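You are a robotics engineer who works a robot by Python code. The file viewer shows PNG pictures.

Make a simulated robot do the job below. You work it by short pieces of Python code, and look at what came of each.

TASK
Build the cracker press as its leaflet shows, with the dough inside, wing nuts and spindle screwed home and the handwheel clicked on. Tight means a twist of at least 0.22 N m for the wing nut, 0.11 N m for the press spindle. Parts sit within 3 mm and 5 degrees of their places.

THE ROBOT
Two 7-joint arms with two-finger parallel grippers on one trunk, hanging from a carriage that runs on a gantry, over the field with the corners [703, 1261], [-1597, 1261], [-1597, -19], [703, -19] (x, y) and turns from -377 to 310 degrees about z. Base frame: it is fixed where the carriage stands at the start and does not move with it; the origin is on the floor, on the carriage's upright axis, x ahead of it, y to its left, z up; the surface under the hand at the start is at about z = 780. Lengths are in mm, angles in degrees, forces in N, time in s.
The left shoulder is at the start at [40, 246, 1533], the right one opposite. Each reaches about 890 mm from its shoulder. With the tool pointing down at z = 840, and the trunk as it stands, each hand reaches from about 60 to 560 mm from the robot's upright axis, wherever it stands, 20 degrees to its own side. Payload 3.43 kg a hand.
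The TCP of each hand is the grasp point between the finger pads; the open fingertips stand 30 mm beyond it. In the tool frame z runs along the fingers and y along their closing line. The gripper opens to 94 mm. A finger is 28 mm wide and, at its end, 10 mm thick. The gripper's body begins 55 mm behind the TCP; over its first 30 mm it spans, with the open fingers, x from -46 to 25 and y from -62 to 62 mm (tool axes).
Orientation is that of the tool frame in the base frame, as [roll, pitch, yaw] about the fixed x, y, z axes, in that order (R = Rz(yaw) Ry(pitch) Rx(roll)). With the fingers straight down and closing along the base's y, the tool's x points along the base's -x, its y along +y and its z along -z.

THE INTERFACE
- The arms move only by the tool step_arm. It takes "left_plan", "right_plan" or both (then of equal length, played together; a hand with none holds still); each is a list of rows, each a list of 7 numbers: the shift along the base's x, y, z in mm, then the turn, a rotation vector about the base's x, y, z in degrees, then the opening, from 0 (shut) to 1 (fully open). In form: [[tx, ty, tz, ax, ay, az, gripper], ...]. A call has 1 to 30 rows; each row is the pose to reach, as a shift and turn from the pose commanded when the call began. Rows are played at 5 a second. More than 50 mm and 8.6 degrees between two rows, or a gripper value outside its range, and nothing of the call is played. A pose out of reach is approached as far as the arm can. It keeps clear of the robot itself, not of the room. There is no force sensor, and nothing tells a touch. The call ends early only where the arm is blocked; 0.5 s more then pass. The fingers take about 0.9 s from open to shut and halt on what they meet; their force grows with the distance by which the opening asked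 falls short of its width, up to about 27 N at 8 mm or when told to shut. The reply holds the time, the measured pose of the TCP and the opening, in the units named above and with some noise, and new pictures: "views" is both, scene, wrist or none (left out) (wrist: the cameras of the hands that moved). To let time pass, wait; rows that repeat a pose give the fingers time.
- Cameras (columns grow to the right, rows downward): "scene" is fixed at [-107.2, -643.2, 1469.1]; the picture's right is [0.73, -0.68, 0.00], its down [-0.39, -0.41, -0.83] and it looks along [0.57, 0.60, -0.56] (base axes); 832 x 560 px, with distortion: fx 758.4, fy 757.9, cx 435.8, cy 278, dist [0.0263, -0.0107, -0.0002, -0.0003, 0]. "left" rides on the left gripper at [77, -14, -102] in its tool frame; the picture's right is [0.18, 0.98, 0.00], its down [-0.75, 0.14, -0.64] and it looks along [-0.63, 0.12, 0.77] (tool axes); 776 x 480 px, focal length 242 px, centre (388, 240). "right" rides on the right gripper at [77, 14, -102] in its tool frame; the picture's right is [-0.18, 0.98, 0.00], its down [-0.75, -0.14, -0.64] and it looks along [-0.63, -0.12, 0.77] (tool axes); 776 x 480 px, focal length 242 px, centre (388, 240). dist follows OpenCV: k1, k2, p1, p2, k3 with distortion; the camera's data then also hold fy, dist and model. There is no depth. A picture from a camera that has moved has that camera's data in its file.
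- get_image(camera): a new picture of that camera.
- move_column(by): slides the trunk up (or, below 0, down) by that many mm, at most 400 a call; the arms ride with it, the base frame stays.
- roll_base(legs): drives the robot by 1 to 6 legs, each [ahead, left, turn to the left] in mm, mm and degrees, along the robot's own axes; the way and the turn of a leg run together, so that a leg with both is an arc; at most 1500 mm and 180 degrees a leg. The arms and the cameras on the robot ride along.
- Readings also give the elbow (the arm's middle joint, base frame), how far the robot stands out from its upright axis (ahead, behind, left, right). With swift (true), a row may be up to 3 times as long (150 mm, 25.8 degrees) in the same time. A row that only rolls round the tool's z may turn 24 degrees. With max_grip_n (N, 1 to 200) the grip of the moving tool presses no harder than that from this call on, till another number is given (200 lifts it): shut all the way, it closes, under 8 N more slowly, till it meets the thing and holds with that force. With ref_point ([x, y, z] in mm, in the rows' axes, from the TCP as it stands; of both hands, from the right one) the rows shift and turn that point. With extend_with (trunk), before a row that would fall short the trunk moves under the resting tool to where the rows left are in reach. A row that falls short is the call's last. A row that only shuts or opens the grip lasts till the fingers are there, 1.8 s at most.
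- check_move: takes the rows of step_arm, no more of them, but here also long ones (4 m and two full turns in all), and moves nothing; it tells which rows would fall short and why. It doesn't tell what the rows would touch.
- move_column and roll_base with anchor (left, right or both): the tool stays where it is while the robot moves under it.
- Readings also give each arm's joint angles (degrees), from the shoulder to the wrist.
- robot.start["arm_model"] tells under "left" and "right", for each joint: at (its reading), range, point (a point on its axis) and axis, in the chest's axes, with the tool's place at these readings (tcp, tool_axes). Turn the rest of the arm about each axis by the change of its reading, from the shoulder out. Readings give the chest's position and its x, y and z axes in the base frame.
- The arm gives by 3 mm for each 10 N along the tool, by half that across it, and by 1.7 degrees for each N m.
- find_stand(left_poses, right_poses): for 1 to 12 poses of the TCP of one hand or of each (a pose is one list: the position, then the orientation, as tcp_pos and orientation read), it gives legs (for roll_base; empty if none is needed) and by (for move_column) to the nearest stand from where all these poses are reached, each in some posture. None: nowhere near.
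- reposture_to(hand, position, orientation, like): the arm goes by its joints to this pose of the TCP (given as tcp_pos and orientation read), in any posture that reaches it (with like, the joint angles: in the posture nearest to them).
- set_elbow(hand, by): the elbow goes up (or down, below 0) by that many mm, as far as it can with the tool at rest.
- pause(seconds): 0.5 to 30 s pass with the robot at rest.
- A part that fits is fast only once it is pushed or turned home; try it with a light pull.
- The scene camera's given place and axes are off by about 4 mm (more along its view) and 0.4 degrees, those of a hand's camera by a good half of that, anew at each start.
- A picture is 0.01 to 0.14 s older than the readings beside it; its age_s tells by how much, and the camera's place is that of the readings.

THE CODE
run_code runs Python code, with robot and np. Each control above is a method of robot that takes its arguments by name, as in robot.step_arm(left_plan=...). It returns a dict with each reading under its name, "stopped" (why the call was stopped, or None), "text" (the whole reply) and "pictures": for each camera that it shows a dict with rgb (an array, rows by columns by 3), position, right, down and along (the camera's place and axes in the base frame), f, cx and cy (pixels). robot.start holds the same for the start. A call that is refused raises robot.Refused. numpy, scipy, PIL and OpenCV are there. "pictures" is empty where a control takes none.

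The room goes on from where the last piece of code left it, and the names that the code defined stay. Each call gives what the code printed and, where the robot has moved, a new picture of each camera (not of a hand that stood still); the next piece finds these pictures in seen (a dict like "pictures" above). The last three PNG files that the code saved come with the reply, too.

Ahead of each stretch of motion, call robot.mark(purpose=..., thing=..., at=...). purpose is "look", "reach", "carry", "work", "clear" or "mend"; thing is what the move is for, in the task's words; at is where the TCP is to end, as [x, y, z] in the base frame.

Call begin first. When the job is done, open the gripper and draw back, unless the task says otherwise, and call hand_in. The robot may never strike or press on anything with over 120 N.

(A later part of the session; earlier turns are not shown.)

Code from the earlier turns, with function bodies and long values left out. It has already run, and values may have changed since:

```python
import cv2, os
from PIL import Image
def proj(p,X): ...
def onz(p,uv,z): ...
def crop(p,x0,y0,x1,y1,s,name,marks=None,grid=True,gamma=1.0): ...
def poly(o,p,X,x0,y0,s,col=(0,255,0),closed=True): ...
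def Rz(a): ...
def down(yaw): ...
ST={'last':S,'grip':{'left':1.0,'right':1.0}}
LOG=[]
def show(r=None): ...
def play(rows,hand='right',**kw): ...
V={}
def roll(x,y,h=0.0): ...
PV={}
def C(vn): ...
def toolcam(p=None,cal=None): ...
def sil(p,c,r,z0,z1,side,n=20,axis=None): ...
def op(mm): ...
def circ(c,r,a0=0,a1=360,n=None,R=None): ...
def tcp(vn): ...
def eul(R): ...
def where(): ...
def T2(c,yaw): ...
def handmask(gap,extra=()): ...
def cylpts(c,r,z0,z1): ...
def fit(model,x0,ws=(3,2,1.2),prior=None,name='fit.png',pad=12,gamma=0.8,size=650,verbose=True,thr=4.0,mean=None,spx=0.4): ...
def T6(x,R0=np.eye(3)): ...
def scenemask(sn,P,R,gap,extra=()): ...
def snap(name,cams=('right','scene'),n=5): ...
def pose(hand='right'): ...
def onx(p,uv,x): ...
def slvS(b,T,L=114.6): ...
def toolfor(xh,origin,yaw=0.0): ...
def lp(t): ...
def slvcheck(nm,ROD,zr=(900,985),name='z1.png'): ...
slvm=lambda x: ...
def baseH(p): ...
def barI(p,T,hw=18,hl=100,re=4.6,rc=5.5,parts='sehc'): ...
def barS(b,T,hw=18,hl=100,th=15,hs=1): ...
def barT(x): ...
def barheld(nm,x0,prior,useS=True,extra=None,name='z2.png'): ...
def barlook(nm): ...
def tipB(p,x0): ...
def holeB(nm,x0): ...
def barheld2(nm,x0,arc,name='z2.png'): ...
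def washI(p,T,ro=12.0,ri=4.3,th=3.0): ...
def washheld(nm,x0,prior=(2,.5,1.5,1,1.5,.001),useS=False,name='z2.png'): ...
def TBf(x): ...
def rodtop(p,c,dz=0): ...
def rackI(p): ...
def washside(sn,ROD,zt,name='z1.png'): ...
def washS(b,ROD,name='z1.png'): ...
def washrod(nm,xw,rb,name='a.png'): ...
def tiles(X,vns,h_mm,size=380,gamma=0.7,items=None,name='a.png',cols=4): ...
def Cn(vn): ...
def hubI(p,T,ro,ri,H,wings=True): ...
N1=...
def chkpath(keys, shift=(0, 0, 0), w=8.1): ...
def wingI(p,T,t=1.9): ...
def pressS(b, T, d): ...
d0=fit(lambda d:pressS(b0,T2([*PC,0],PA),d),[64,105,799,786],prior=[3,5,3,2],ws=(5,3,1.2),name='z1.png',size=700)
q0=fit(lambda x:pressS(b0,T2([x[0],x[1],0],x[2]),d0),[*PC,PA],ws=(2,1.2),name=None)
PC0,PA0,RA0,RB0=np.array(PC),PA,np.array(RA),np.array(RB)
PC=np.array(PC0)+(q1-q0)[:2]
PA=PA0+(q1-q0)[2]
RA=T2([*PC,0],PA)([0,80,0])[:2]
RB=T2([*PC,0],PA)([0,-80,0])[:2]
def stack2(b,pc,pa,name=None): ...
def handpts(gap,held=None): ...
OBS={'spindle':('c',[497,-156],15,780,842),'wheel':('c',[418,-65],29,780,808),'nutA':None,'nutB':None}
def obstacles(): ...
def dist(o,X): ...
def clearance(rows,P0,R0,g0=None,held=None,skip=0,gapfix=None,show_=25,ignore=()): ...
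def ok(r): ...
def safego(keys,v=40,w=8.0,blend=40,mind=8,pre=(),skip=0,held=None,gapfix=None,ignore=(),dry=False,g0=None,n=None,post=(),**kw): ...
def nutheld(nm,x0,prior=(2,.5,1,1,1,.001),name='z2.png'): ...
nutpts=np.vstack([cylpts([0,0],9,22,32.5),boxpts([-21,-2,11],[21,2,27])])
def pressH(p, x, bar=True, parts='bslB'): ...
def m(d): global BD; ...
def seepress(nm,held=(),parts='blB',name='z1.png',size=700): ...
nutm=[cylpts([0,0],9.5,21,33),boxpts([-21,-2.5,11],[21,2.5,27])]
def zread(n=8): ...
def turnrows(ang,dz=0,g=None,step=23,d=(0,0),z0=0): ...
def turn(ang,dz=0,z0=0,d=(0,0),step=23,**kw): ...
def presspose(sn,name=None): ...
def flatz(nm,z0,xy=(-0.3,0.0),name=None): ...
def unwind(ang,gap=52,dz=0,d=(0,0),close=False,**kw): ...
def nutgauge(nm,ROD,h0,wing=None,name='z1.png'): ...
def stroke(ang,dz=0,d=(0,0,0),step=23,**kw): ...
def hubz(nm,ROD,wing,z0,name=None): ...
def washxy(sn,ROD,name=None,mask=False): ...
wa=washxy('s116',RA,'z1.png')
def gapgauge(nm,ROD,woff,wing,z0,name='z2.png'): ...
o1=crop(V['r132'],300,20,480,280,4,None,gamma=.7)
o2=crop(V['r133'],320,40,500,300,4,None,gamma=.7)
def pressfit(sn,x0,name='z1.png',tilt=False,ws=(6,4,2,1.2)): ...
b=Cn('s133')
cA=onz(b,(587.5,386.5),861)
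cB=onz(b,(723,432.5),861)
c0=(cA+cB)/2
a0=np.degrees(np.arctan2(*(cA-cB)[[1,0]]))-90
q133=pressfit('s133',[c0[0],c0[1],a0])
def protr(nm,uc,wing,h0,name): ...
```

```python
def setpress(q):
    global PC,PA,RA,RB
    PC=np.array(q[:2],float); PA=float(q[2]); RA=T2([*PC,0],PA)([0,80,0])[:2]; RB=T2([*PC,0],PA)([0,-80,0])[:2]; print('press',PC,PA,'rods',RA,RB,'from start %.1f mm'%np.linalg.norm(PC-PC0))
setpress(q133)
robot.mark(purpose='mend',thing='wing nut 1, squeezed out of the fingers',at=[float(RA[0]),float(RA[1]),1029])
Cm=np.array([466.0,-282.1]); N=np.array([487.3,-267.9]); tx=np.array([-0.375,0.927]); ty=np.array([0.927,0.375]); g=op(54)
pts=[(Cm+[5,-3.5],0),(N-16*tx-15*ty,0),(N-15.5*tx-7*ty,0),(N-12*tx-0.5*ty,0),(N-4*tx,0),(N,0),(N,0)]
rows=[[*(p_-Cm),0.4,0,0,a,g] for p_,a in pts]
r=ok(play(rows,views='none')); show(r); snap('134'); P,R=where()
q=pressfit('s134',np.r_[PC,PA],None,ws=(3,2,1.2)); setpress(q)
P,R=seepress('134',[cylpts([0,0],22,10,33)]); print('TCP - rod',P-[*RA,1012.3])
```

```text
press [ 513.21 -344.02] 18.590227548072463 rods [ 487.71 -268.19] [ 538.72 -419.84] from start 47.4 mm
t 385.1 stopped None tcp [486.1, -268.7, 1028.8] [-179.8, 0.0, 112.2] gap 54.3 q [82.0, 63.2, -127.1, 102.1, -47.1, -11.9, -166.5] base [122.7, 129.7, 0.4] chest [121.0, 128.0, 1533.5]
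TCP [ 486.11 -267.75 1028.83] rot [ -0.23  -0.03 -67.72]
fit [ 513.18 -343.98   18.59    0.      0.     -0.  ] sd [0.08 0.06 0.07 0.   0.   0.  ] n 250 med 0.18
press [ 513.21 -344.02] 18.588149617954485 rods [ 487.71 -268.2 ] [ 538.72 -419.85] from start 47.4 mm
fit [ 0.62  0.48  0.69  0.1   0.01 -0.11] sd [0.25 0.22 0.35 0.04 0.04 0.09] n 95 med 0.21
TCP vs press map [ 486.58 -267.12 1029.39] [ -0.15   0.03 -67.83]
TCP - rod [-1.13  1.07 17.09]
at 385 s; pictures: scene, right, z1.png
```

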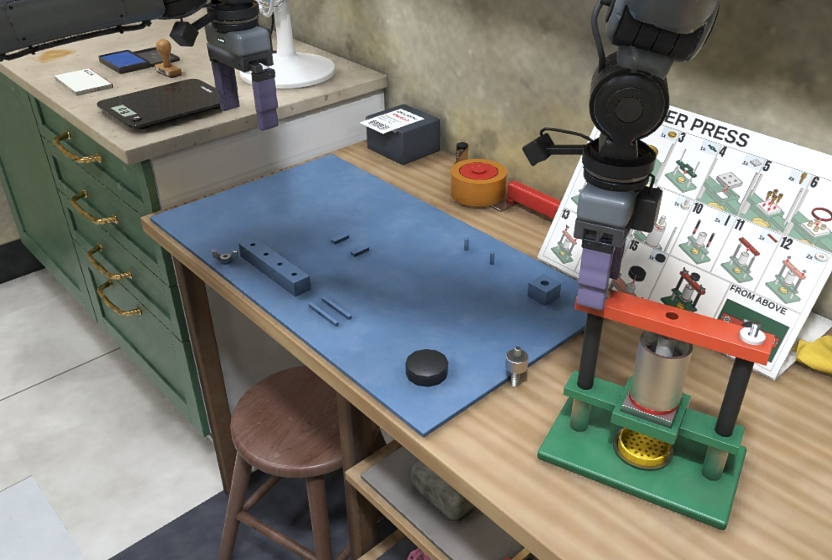

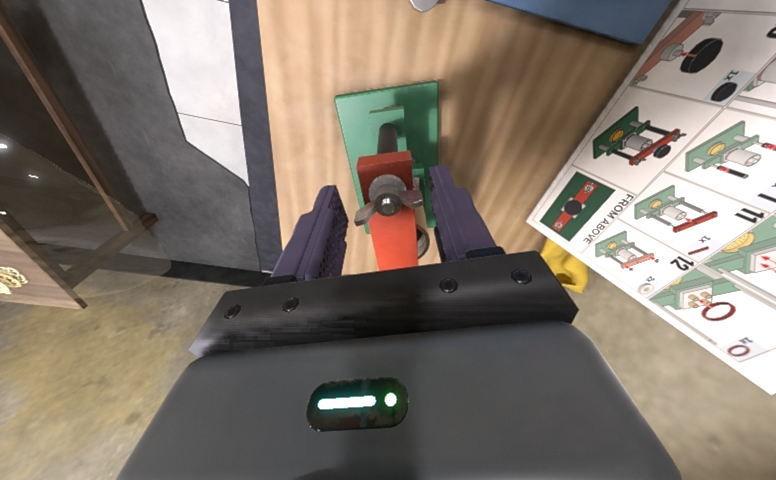

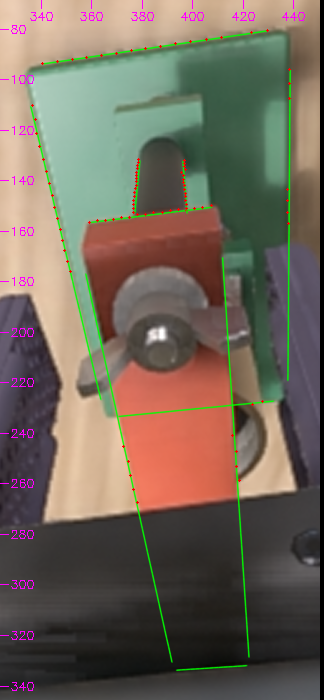

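```python
gapgauge('134',RA,Rz(18)[:2,:2]@(wa[:2]-np.array([465.74,-282.17])),34.5,1007.5,'z2.png')
ST['yaw']=292.2
robot.mark(purpose='work',thing='wing nut 1, tightened',at=[float(RA[0]),float(RA[1]),1029])
rows=turnrows(-72,0,g=op(54),d=(1.0,-0.9)); rows[-1,6]=op(46)
r=ok(play(rows,views='none')); show(r); ST['yaw']-=72
snap('135'); P,R=seepress('135',[cylpts([0,0],22,10,33)],name=None); print('TCP - rod',P-[*RA,1012.3])
x=hubz('135',RA,34.5,1007.5,'z1.png')
crop(V['s135'],570,255,640,320,12,'a.png',gamma=.7);
```

```text
fit [1007.49   -0.35    8.34  996.37   -0.38] sd [0.1  0.08 0.05 0.16 0.16] n 67 med 0.10
hub top - washer top 11.11 washer-hub lateral [0.03 0.01]
t 386.7 stopped None tcp [487.3, -270.4, 1028.7] [-179.9, 0.2, 40.0] gap 45.5 q [73.7, 65.1, -116.3, 100.7, -50.4, -13.5, -97.3] base [122.7, 129.7, 0.4] chest [120.5, 127.2, 1537.9]
fit [ 0.04  0.21 -0.54 -0.    0.01 -0.26] sd [0.18 0.18 0.13 0.04 0.04 0.05] n 177 med 0.23
TCP vs press map [ 487.07 -269.08 1028.32] [  -0.23    0.26 -140.27]
TCP - rod [-0.65 -0.89 16.02]
fit [1007.36   -0.3     8.73] sd [0.14 0.06 0.05] n 38 med 0.10
at 387 s; pictures: scene, right, z2.png, z1.png, a.png
```

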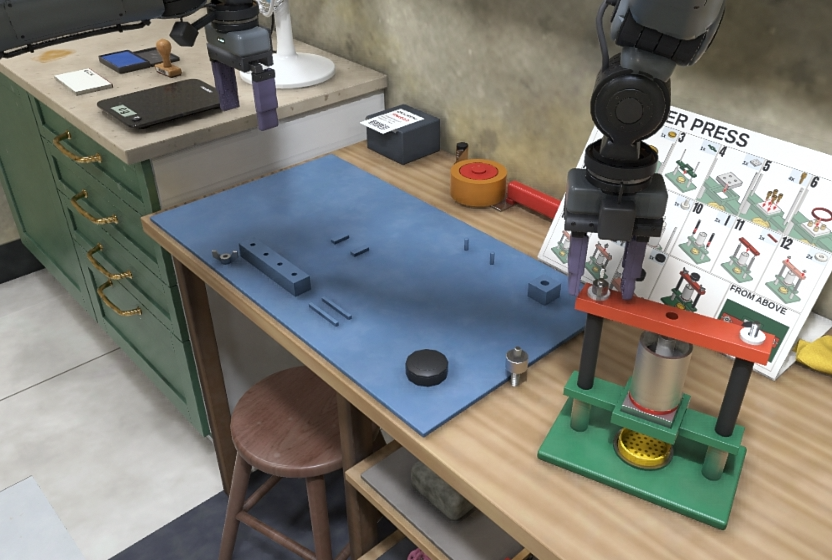

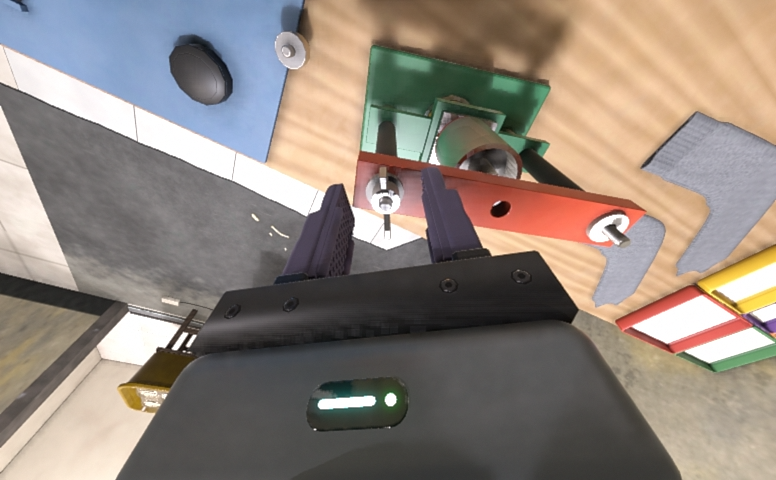

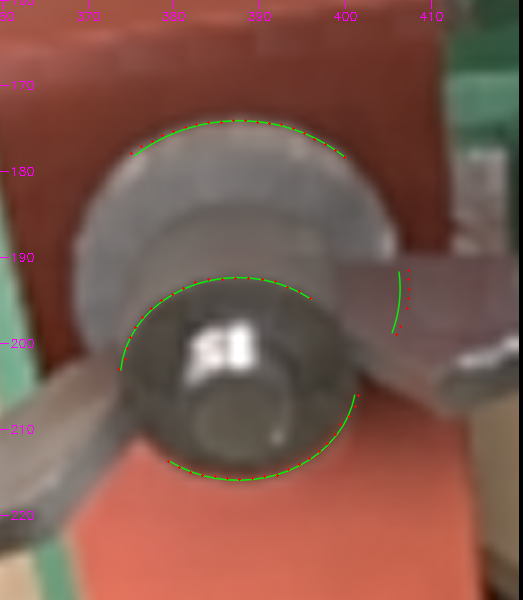

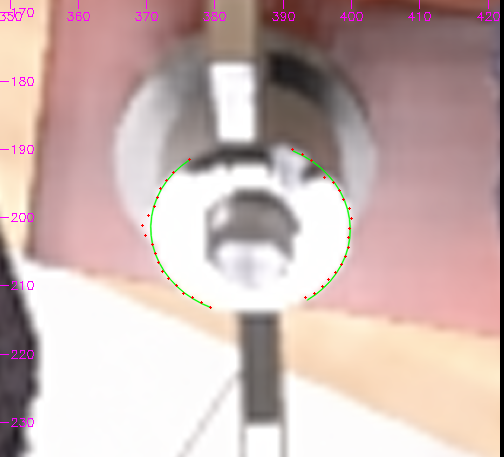

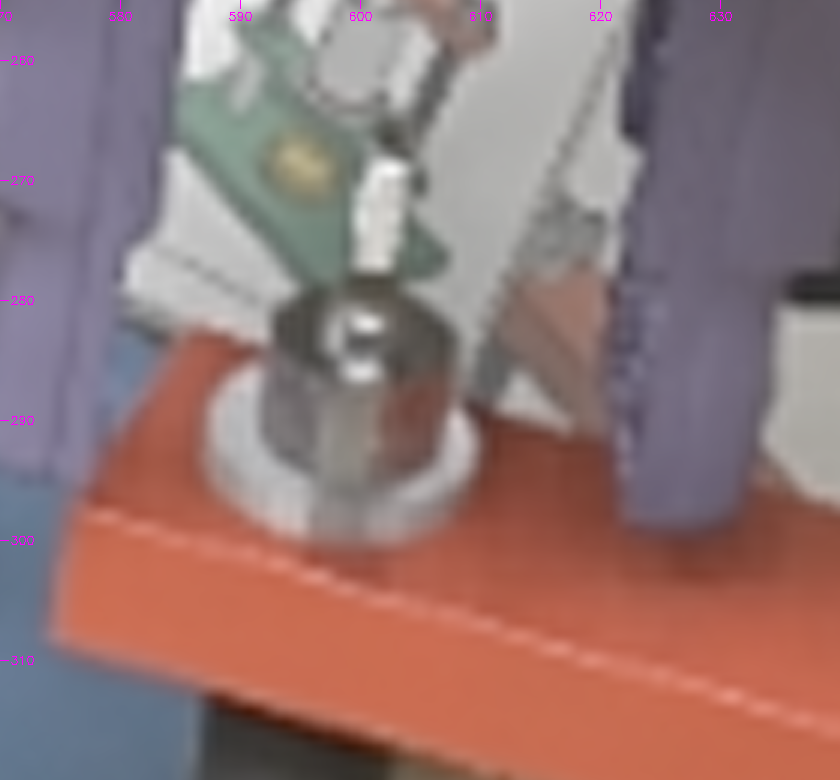

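```python
def wingang(nm,phi0,name=None):
    # wing direction in the tool frame from the near wing's flanks and the hub
    t=toolcam(V['r'+nm]); return t
r=ok(play([[0.5,0.7,0.6,0,0,0,op(30)],[0.5,0.7,0.6,0,0,0,0]],views='none')); show(r); snap('136'); y0=eul(tcp('r136')[1])[2]; print(y0,r['right_orientation'])
r=ok(play([[0,0,0,0,0,-6,0],[0,0,0,0,0,-13,0],[0,0,0,0,0,-18,0]],views='none')); show(r); ST['yaw']-=18; snap('137'); where()
def wingtiles(nms,name='b.png'):
    ims=[]
    for nm in nms:
        o=crop(V['r'+nm],358,160,412,245,8,None,gamma=.7); cv2.putText(o,nm,(40,670),0,.7,(255,255,0),1); ims.append(o)
    Image.fromarray(np.hstack(ims)).save(name)
wingtiles(['135','136','137']); pressfit('s137',np.r_[PC,PA],None,ws=(3,2,1.2))
```

```text
t 387.6 stopped None tcp [488.1, -269.6, 1028.7] [-180.0, 0.2, 40.0] gap 15.5 q [73.8, 65.1, -116.2, 100.8, -50.6, -13.5, -97.2] base [122.7, 129.7, 0.4] chest [120.6, 127.1, 1537.9]
-140.03796147929947 [-180.0, 0.2, 40.0]
t 388.6 stopped None tcp [488.5, -269.4, 1028.8] [-180.0, -0.2, 22.1] gap 15.8 q [71.6, 65.7, -113.3, 100.9, -51.2, -14.5, -79.9] base [122.7, 129.7, 0.4] chest [120.8, 127.2, 1537.9]
TCP [ 487.74 -268.56 1028.5 ] rot [   0.34   -0.05 -157.98]
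fit [ 513.17 -343.97   18.59    0.      0.      0.  ] sd [0.08 0.06 0.07 0.   0.   0.  ] n 250 med 0.18
at 389 s; pictures: scene, right, b.png
```

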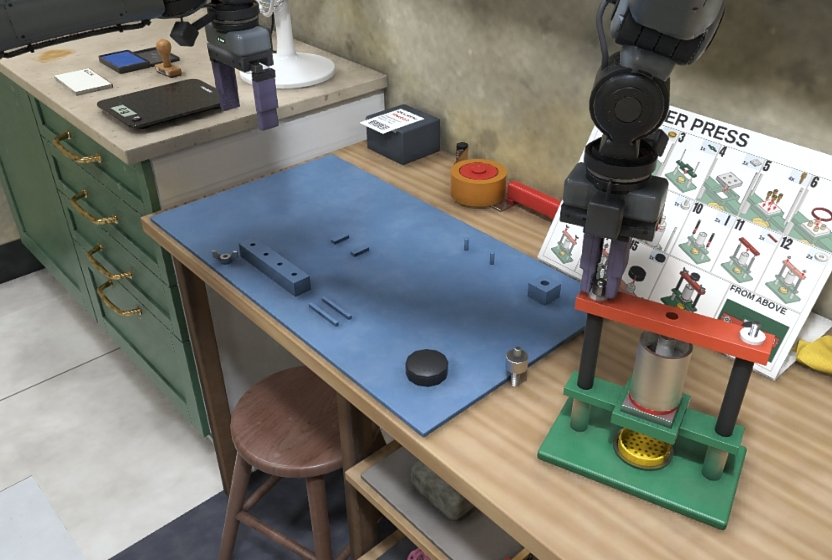

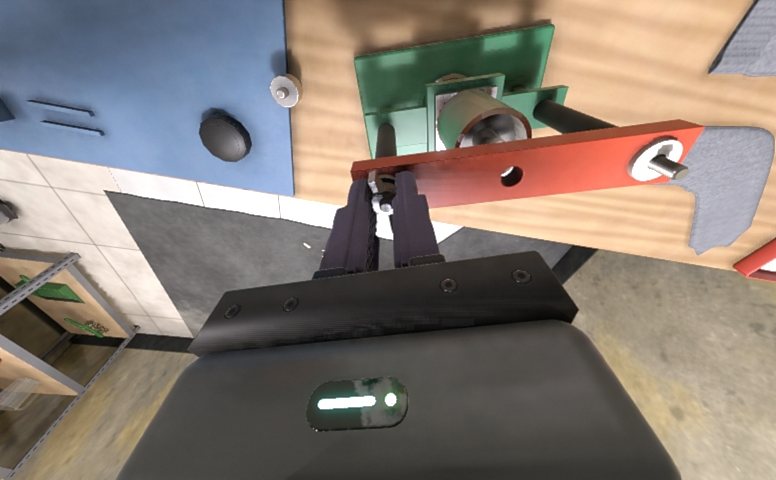

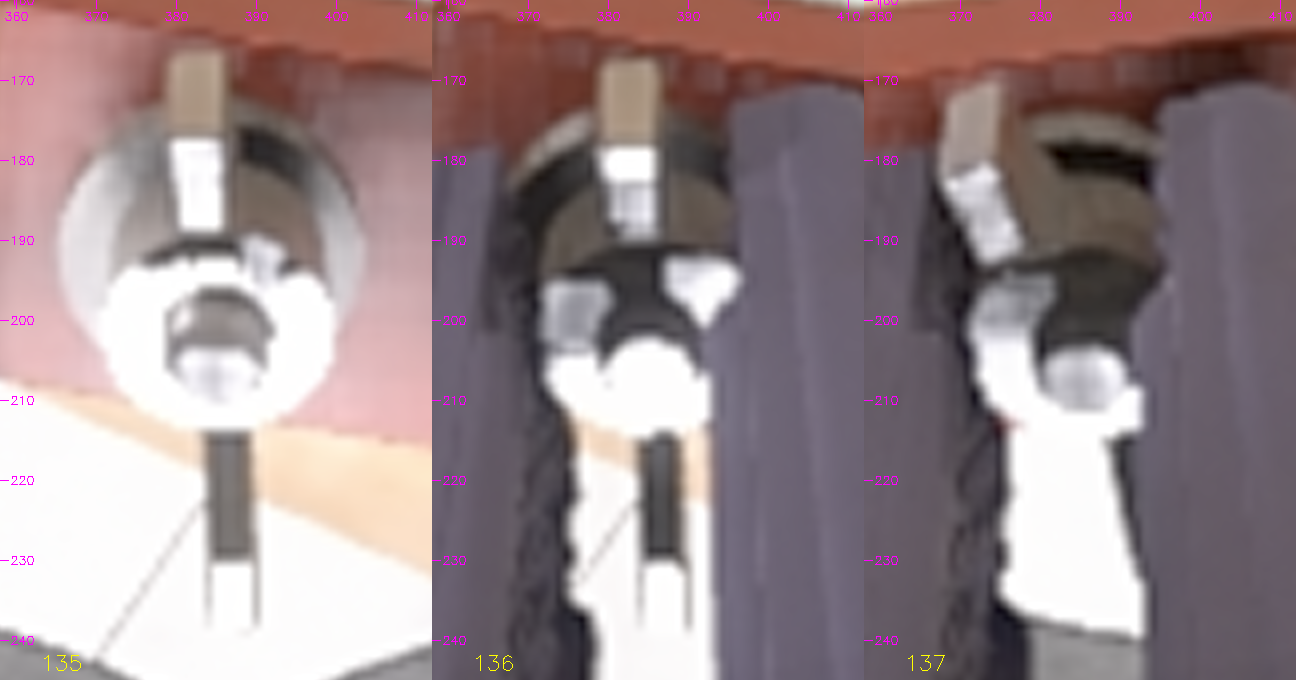

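```python
r=ok(play([[0,0,0,0,0,-5,0],[0,0,0,0,0,-10,0],[0,0,0,0,0,-14,0]],views='none')); show(r); ST['yaw']-=14; snap('138'); where()
wingtiles(['136','137','138']); q=pressfit('s138',np.r_[PC,PA],None,ws=(4,3,2,1.2))
o1=crop(V['s137'],580,255,625,305,12,None,gamma=.7); o2=crop(V['s138'],580,255,625,305,12,None,gamma=.7); Image.fromarray(np.hstack([o1,o2])).save('a.png')
```

```text
t 389.4 stopped None tcp [488.0, -269.7, 1028.7] [-179.8, -0.1, 9.4] gap 15.4 q [73.4, 65.8, -115.0, 101.4, -51.2, -13.9, -66.8] base [122.6, 129.7, 0.4] chest [121.3, 127.1, 1533.9]
TCP [ 487.25 -269.44 1029.3 ] rot [   0.06    0.22 -170.56]
fit [ 513.18 -343.97   18.59    0.      0.     -0.  ] sd [0.08 0.06 0.07 0.   0.   0.  ] n 250 med 0.18
at 389 s; pictures: scene, right, b.png, a.png
```

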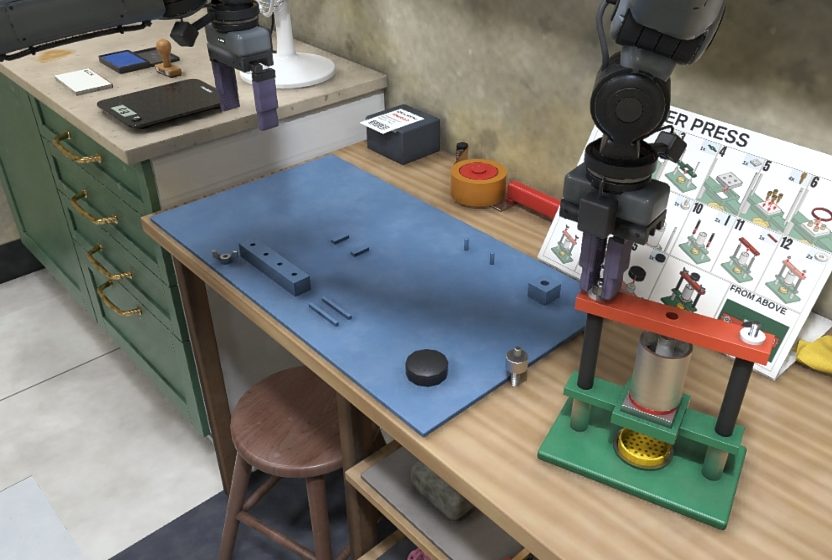

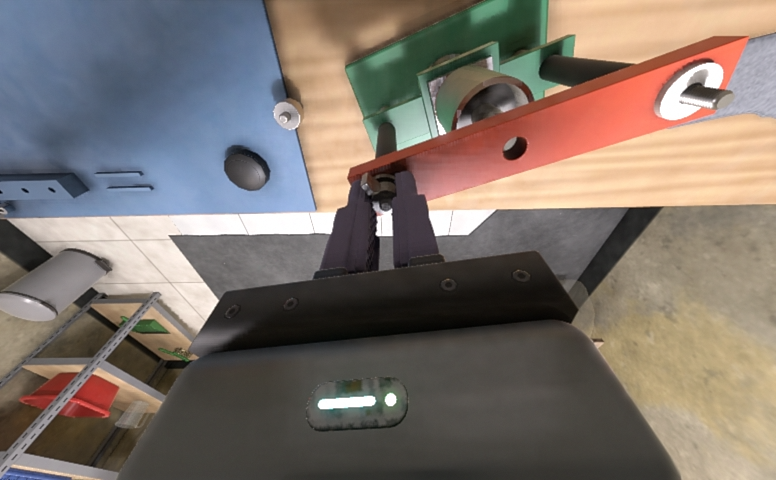

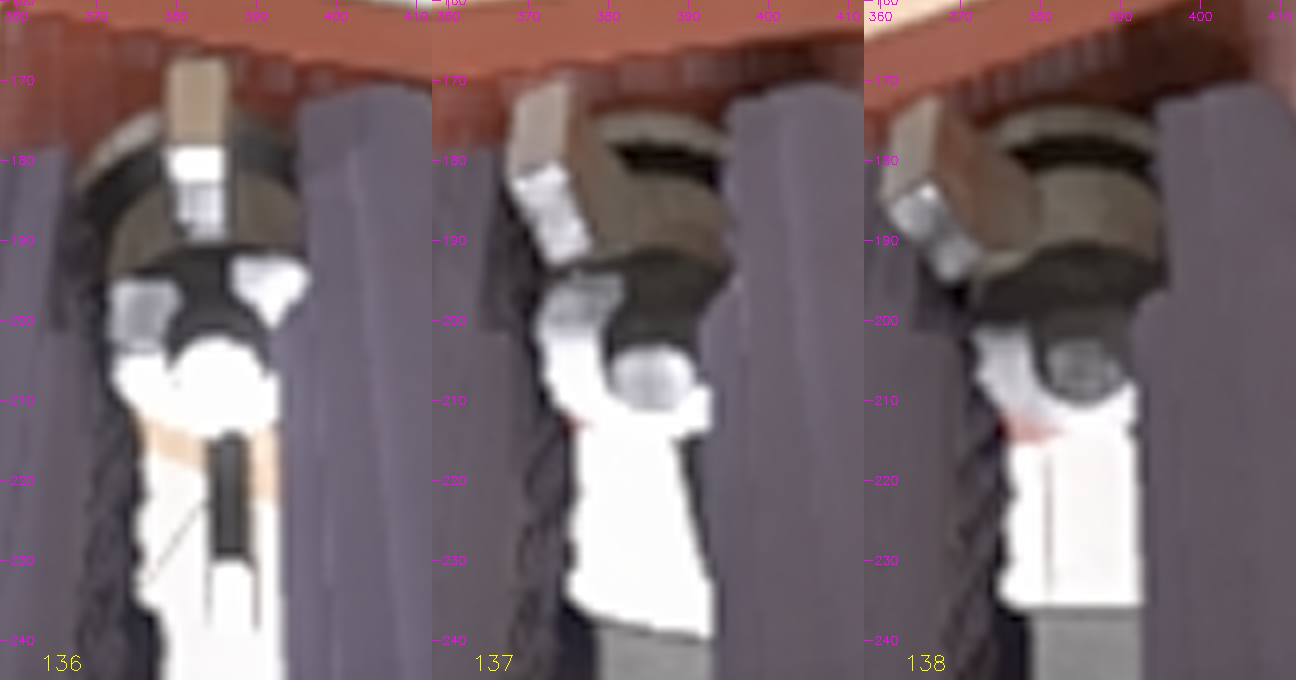

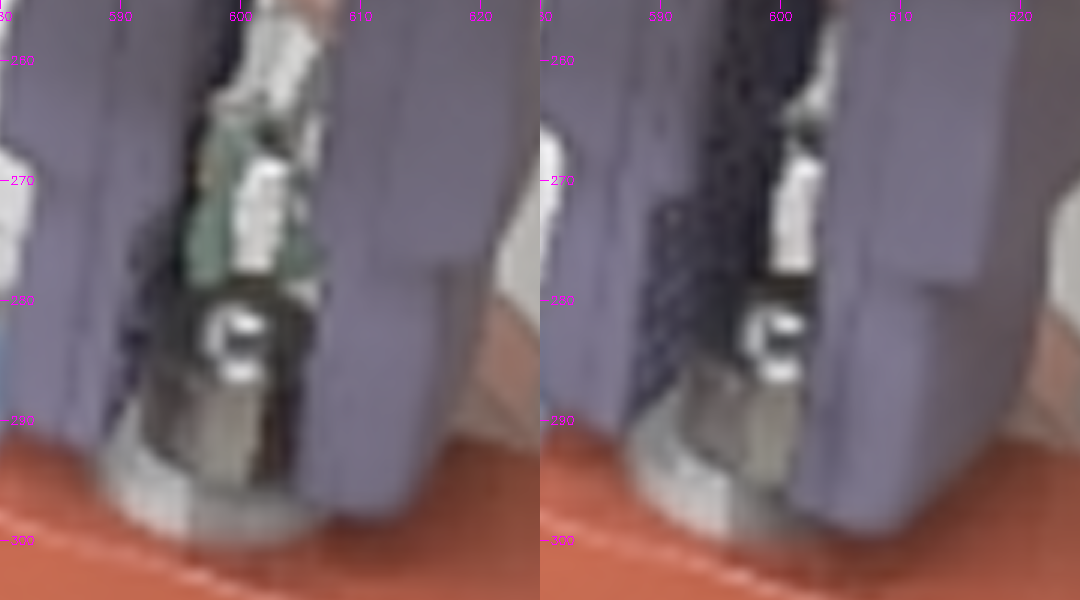

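```python
OBS['nutA']=('c',RA.copy(),21.5,996,1019)
robot.mark(purpose='clear',thing='wing nut 1',at=[542,-10,885])
r=ok(play([[0,0,0,0,0,5,0],[0,0,0,0,0,5,op(34)]],views='none')); ST['yaw']+=5
P,R=pose(); bx,by,_=ST['last']['chest position']
safego([((P[0],P[1],1066),None,None),((515,-170,1058),down(178),None),((bx+420,by-140,885),down(146),op(30))],v=40,blend=[12,45],skip=2,mind=6); ST['yaw']=146
robot.mark(purpose='reach',thing='wing nut 2',at=[float(N1[0]),float(N1[1]),821])
P,R=pose(); bx,by,_=ST['last']['robot x, y, heading']
ok(roll(bx+N1[0]-P[0],by+N1[1]-P[1])); snap('139'); where()
p=C('r139'); p['mask']=handmask(30)
xn=fit(lambda x:hubI(p,T2(x[:3],133.8),x[3],x[4],10),[*N1[:3],8.6,4.1],prior=[2,2,.3,.5,.5],ws=(3,2,1.2),name='z2.png',size=600,pad=35)
stack2(Cn('s139'),PC,PA,'z1.png');
```

```text
clearance {'nutA': (11.9, 3), 'rodA': (19.6, 3)}
11 rows; every row is in reach
t 393.7 stopped None tcp [540.2, -14.1, 883.8] [180.0, 0.4, -33.9] gap 29.9 q [52.3, 19.4, -104.0, 63.0, -49.8, -19.3, -14.8] base [122.7, 129.7, 0.4] chest [121.2, 127.5, 1538.1]
TCP [540.82 -13.23 883.38] rot [  0.49  -0.17 146.16]
t 396.4 stopped None tcp [365.8, 371.4, 885.1] [180.0, 0.3, -33.5] gap 29.9 q [52.3, 19.3, -104.0, 62.8, -49.9, -19.3, -14.8] base [-60.2, 508.6, 0.8] chest [-57.4, 509.5, 1537.1]
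TCP [364.47 372.17 884.23] rot [  0.52  -0.13 146.53]
fit [362.66 366.71 799.13   8.66   3.95] sd [0.12 0.11 0.3  0.07 0.08] n 46 med 0.07
barrel [2.79 0.26] [-0.23  0.36] die [0.15 0.57] -0.022939704587724208
at 396 s; pictures: scene, right, left, z2.png, z1.png
```

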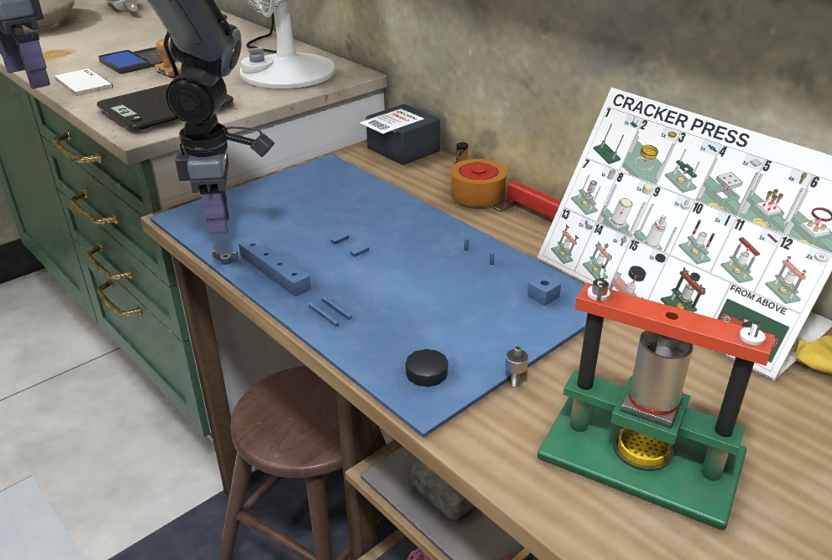

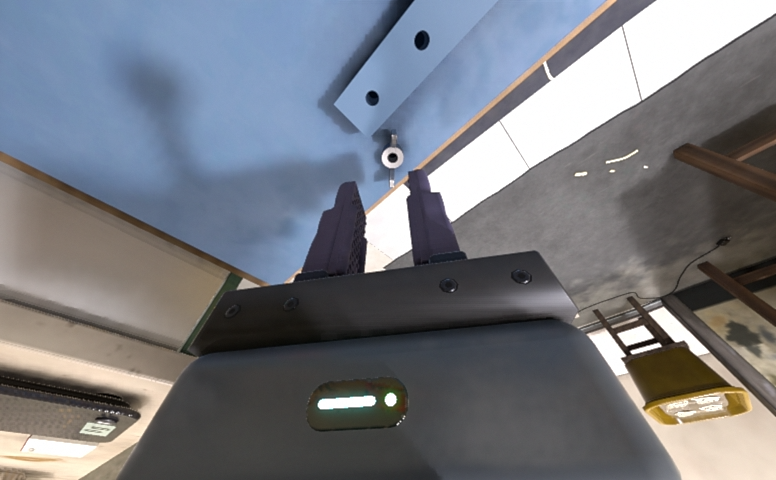

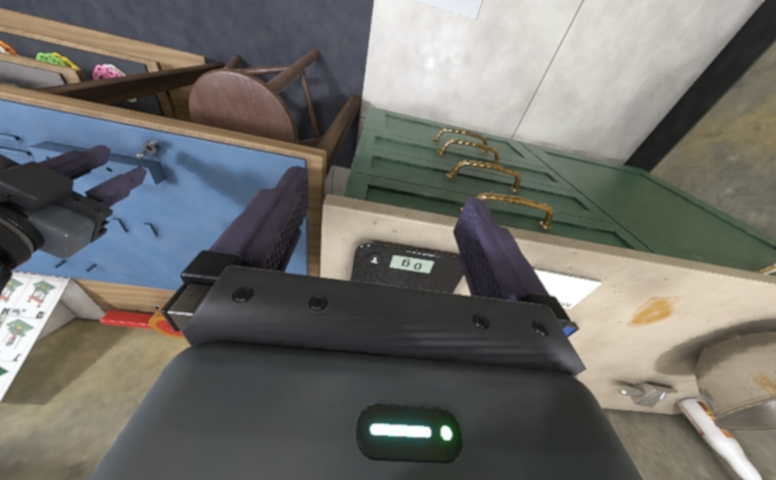

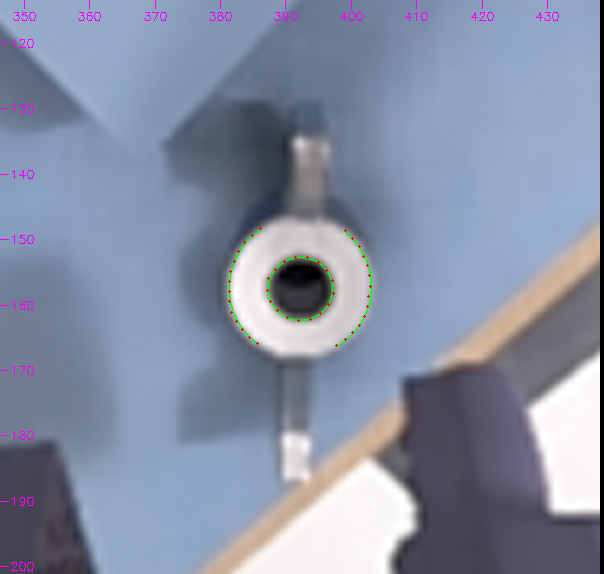

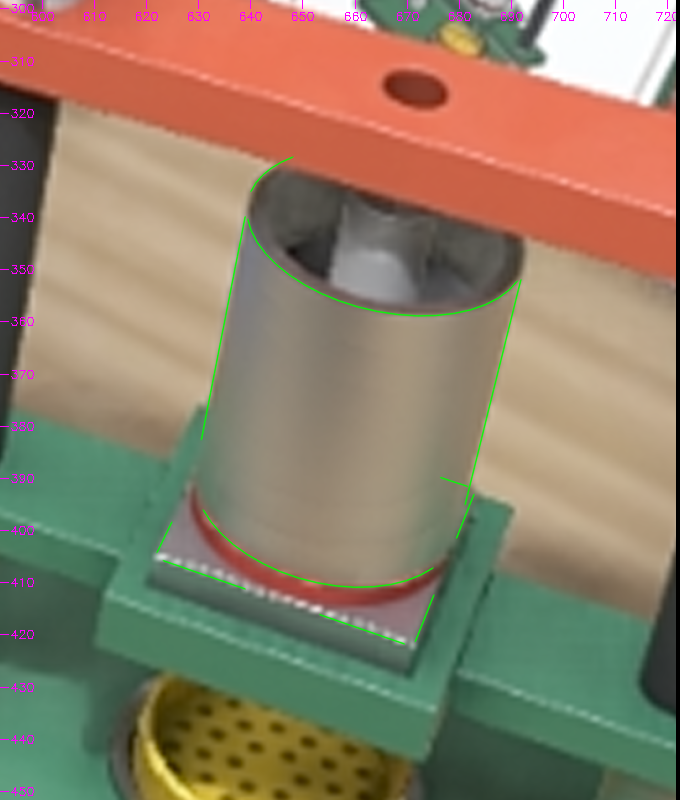

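```python
safego([((xn[0],xn[1],850),down(146),op(28)),((xn[0],xn[1],821.3),down(146),None)],v=22,blend=[15],post=(None,0.0),mind=4)
snap('140'); assert 14.5<ST['last']['right_finger_gap']<17.5
t=toolcam(V['r140']); xn2,T=nutheld('140',[0,0,22.4,0,0,0],(2,.5,.1,.3,.3,.001))
```

```text
clearance {'rack': (5.7, 7)}
7 rows; every row is in reach
t 398.3 stopped None tcp [362.0, 367.7, 820.2] [-179.8, 0.2, -33.9] gap 15.5 q [46.2, 11.3, -106.2, 43.5, -42.1, -12.9, -22.5] base [-60.4, 509.0, 0.9] chest [-57.5, 510.0, 1538.3]
TCP [362.24 367.75 820.11] rot [  0.09  -0.25 146.16]
fit [-0.86 -0.11 22.4   0.    0.    0.  ] sd [0.17 0.23 0.1  0.3  0.3  0.  ] n 12 med 0.58
hub top [361.59 368.39 797.72]
at 398 s; pictures: scene, right, z2.png
```

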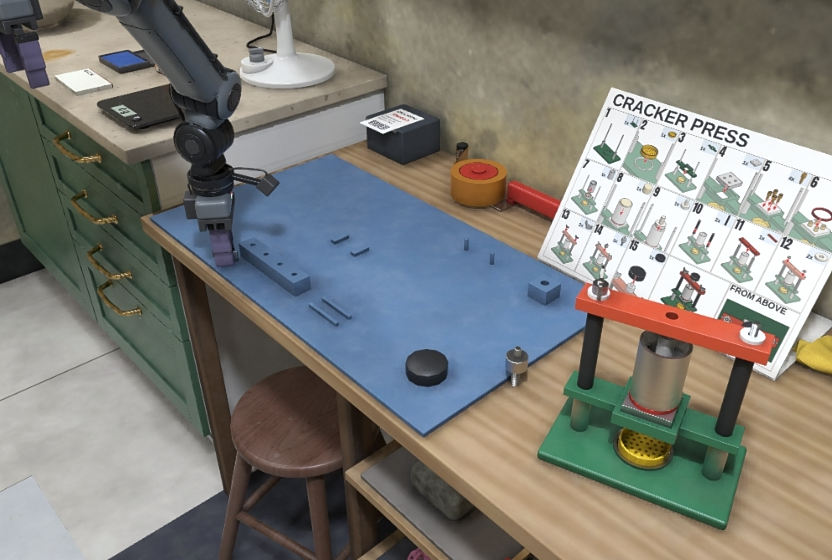

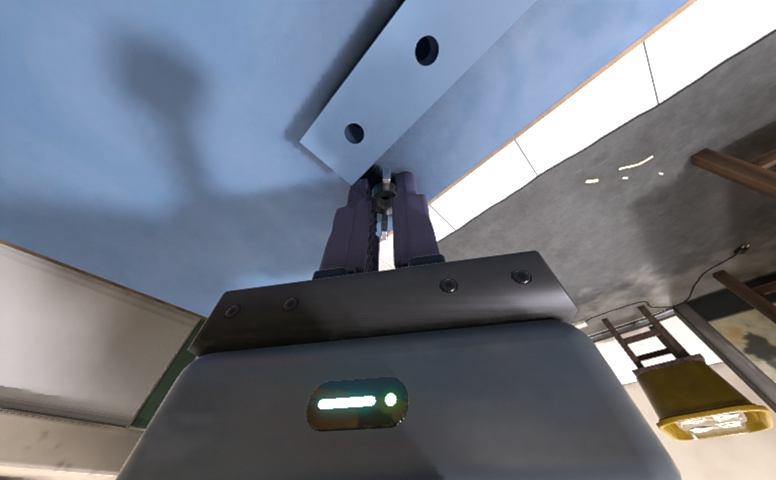

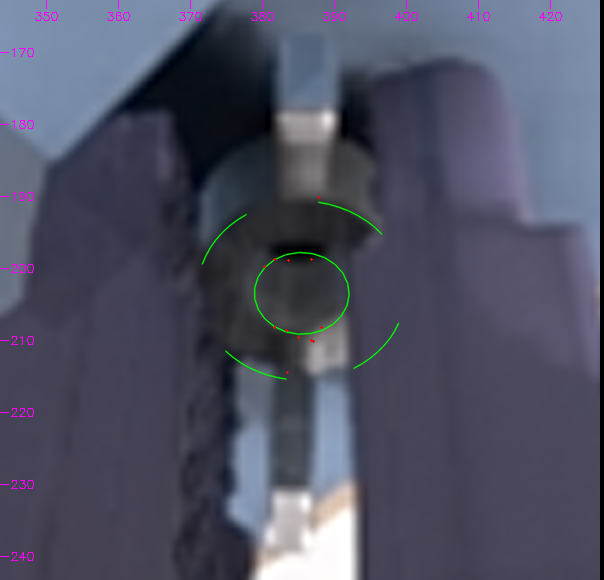

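```python
robot.mark(purpose='carry',thing='wing nut 2',at=[float(RB[0]),float(RB[1]),1034])
xn2=np.array([0.45,0,21.2,0,0,0]); P,R=pose(); bx,by,_=ST['last']['chest position']
safego([((P[0]-1,P[1]+1,875),down(150),None),((bx+417,by-415,1070),down(272),None)],v=36,blend=[30],held=nutpts,gapfix=16,mind=4); ST['yaw']=272
snap('141'); assert 14.5<ST['last']['right_finger_gap']<17.5
P,R=pose(); bx,by,_=ST['last']['robot x, y, heading']
ok(roll(bx+RB[0]-4-P[0],by+RB[1]+8-P[1])); snap('142'); where()
wingtiles(['140','141','142'])
```

```text
clearance {'rack': (8.0, 1)}
18 rows; every row is in reach
t 402.5 stopped None tcp [361.9, 94.0, 1070.4] [179.7, -0.2, 91.7] gap 15.5 q [85.9, 63.0, -123.4, 96.2, -53.0, -5.5, -149.1] base [-60.4, 509.0, 0.9] chest [-58.7, 510.6, 1539.1]
TCP [ 361.3    95.11 1070.02] rot [  0.53  -0.07 -88.23]
t 405.9 stopped None tcp [523.0, -420.4, 1069.3] [179.7, -0.2, 90.9] gap 15.5 q [85.9, 63.1, -123.4, 96.3, -52.9, -5.6, -149.1] base [109.0, 0.7, 0.1] chest [110.2, 0.8, 1539.2]
TCP [ 523.42 -420.04 1069.05] rot [  0.56  -0.06 -89.03]
at 406 s; pictures: scene, right, left, b.png
```

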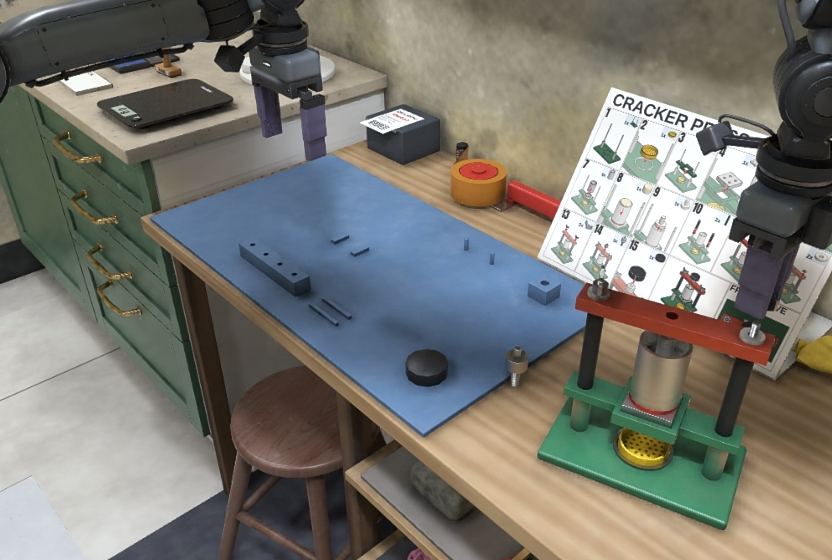

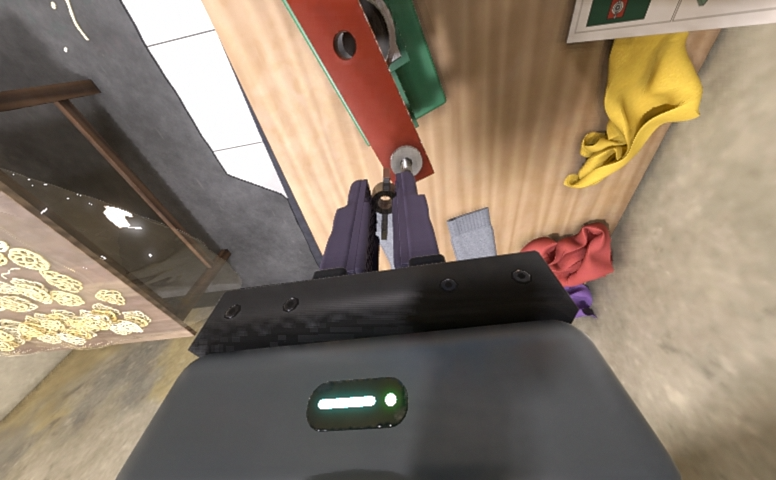

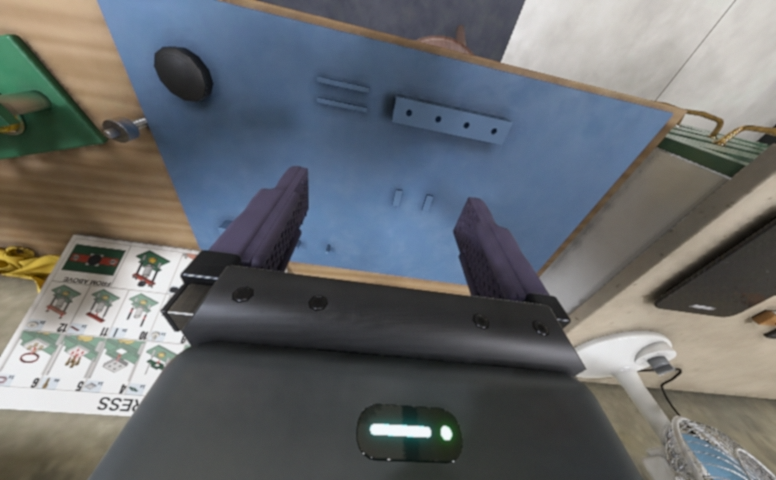

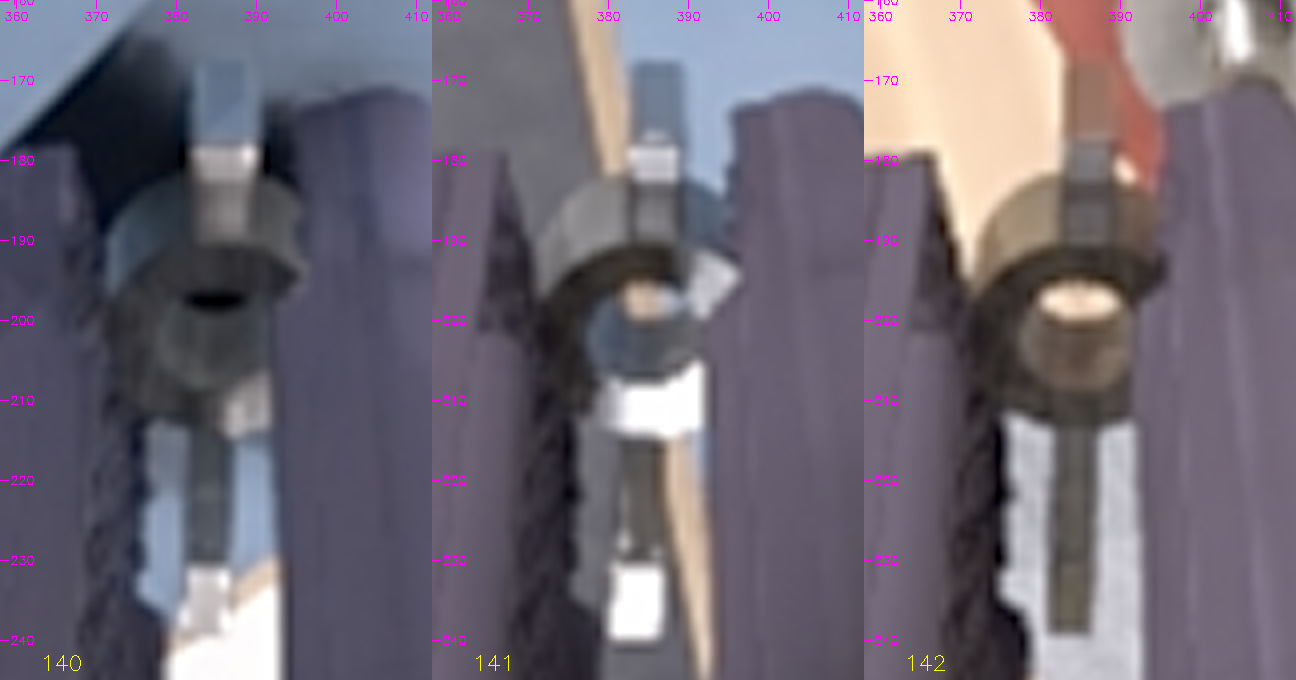

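```python
xn2=np.array([0.7,0,21.3,0,0,0])
P,R=seepress('142',nutm,name=None)
Pt,Rt=toolfor(xn2,[RB[0],RB[1],1026.5],287)
safego([((Pt[0],Pt[1],1060),Rt,None),(Pt,Rt,None)],v=12,blend=[8],held=nutpts,gapfix=16,mind=2); ST['yaw']=287
snap('143'); P,R=seepress('143',nutm)
print('nut bottom - rod tip',P+R@[0.7,0,32.3]-[*RB,1012.8])
p=Cn('r143')
o=crop(p,355,150,420,235,10,None,gamma=.7); o2=o.copy()
for X,col in ((circ([*RB,996.3],12),(0,255,0)),(circ([*RB,996.3],4),(255,255,0)),(sil(p,RB,4,996,1011,1),(255,255,0)),(sil(p,RB,4,996,1011,-1),(255,255,0)),(P+circ([0.7,0,32.3],8.4)@R.T,(0,255,255))): poly(o2,p,X,355,150,10,col,False)
Image.fromarray(np.hstack([o,o2])).save('a.png')
```

```text
fit [ 0.15 -0.92  0.69 -0.01 -0.03 -0.06] sd [0.15 0.3  0.35 0.05 0.03 0.07] n 82 med 0.08
TCP vs press map [ 523.54 -420.97 1069.75] [  0.57  -0.09 -89.09]
clearance {'rodB': (5.1, 5), 'wB': (18.8, 5), 'bar': (23.0, 5), 'wallshelf': (5.1, 5)}
5 rows; every row is in reach
t 407.3 stopped None tcp [540.0, -421.1, 1049.0] [-179.8, -0.1, 106.9] gap 15.5 q [84.1, 58.3, -125.3, 90.4, -49.9, -3.3, -165.1] base [109.2, 0.4, 0.1] chest [110.3, 0.6, 1539.2]
TCP [ 539.4  -420.09 1048.67] rot [ -0.15   0.14 -73.11]
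fit [-0.74  0.27  0.36  0.05 -0.09  0.01] sd [0.18 0.41 0.35 0.05 0.03 0.08] n 66 med 0.13
TCP vs press map [ 538.84 -419.74 1048.98] [ -0.05   0.09 -73.1 ]
nut bottom - rod tip [-0.13  0.79  3.88]
at 407 s; pictures: scene, right, z1.png, a.png
```

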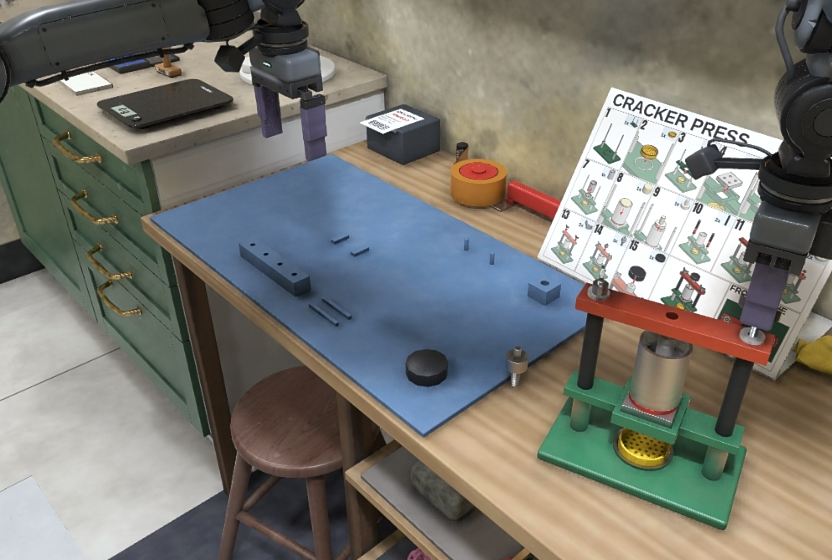

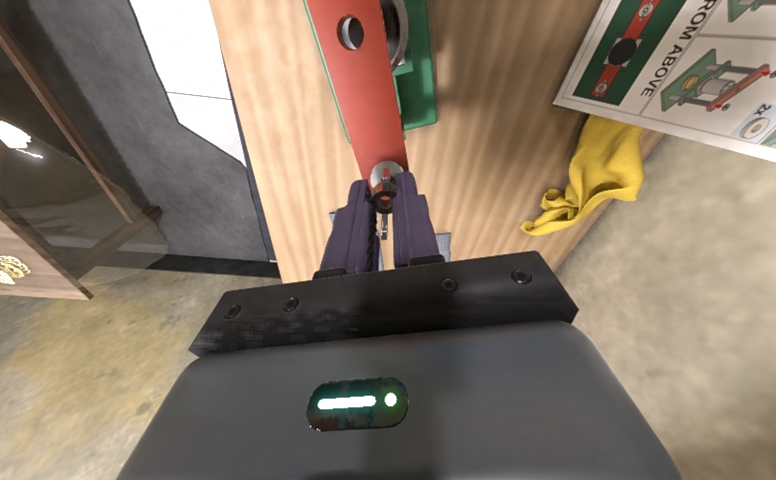

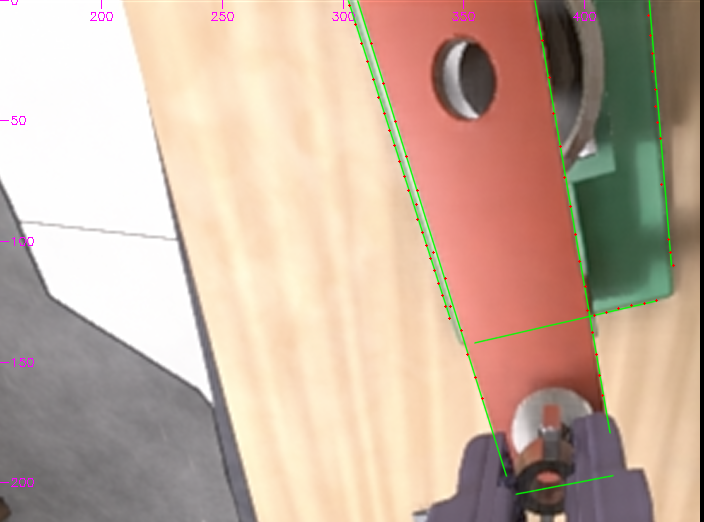

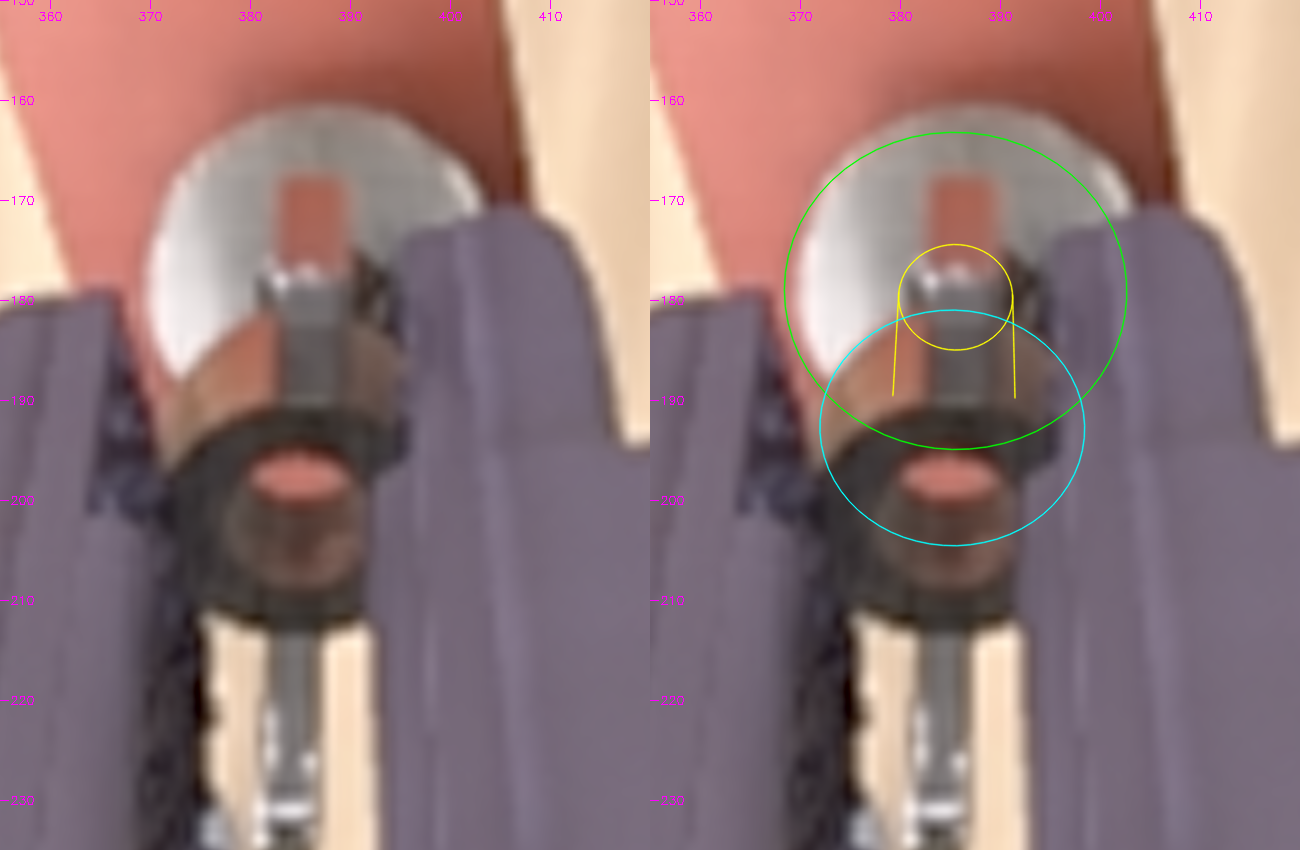

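```python
ok(play([[0.7,-0.6,z,0,0,0,0] for z in (-1.5,-4,-7.5,-12,-15.3,-17.1)],views='none')); show()
snap('144'); P,R=seepress('144',nutm,name=None)
print('hub top',P+R@[0.7,0,21.3]-[*RB,0]); wingtiles(['143','144','123'])
```

```text
t 408.6 stopped None tcp [539.1, -421.1, 1033.1] [-179.8, -0.2, 106.9] gap 15.2 q [82.0, 56.9, -125.3, 88.1, -47.9, -2.9, -165.6] base [109.1, 0.4, 0.1] chest [110.2, 0.4, 1539.4]
fit [-0.39 -0.51  0.26  0.05 -0.19 -0.  ] sd [0.19 0.39 0.33 0.05 0.04 0.09] n 69 med 0.28
TCP vs press map [ 539.35 -420.76 1032.56] [  0.15   0.04 -73.18]
hub top [   0.45   -0.18 1011.26]
at 409 s; pictures: scene, right, b.png
```

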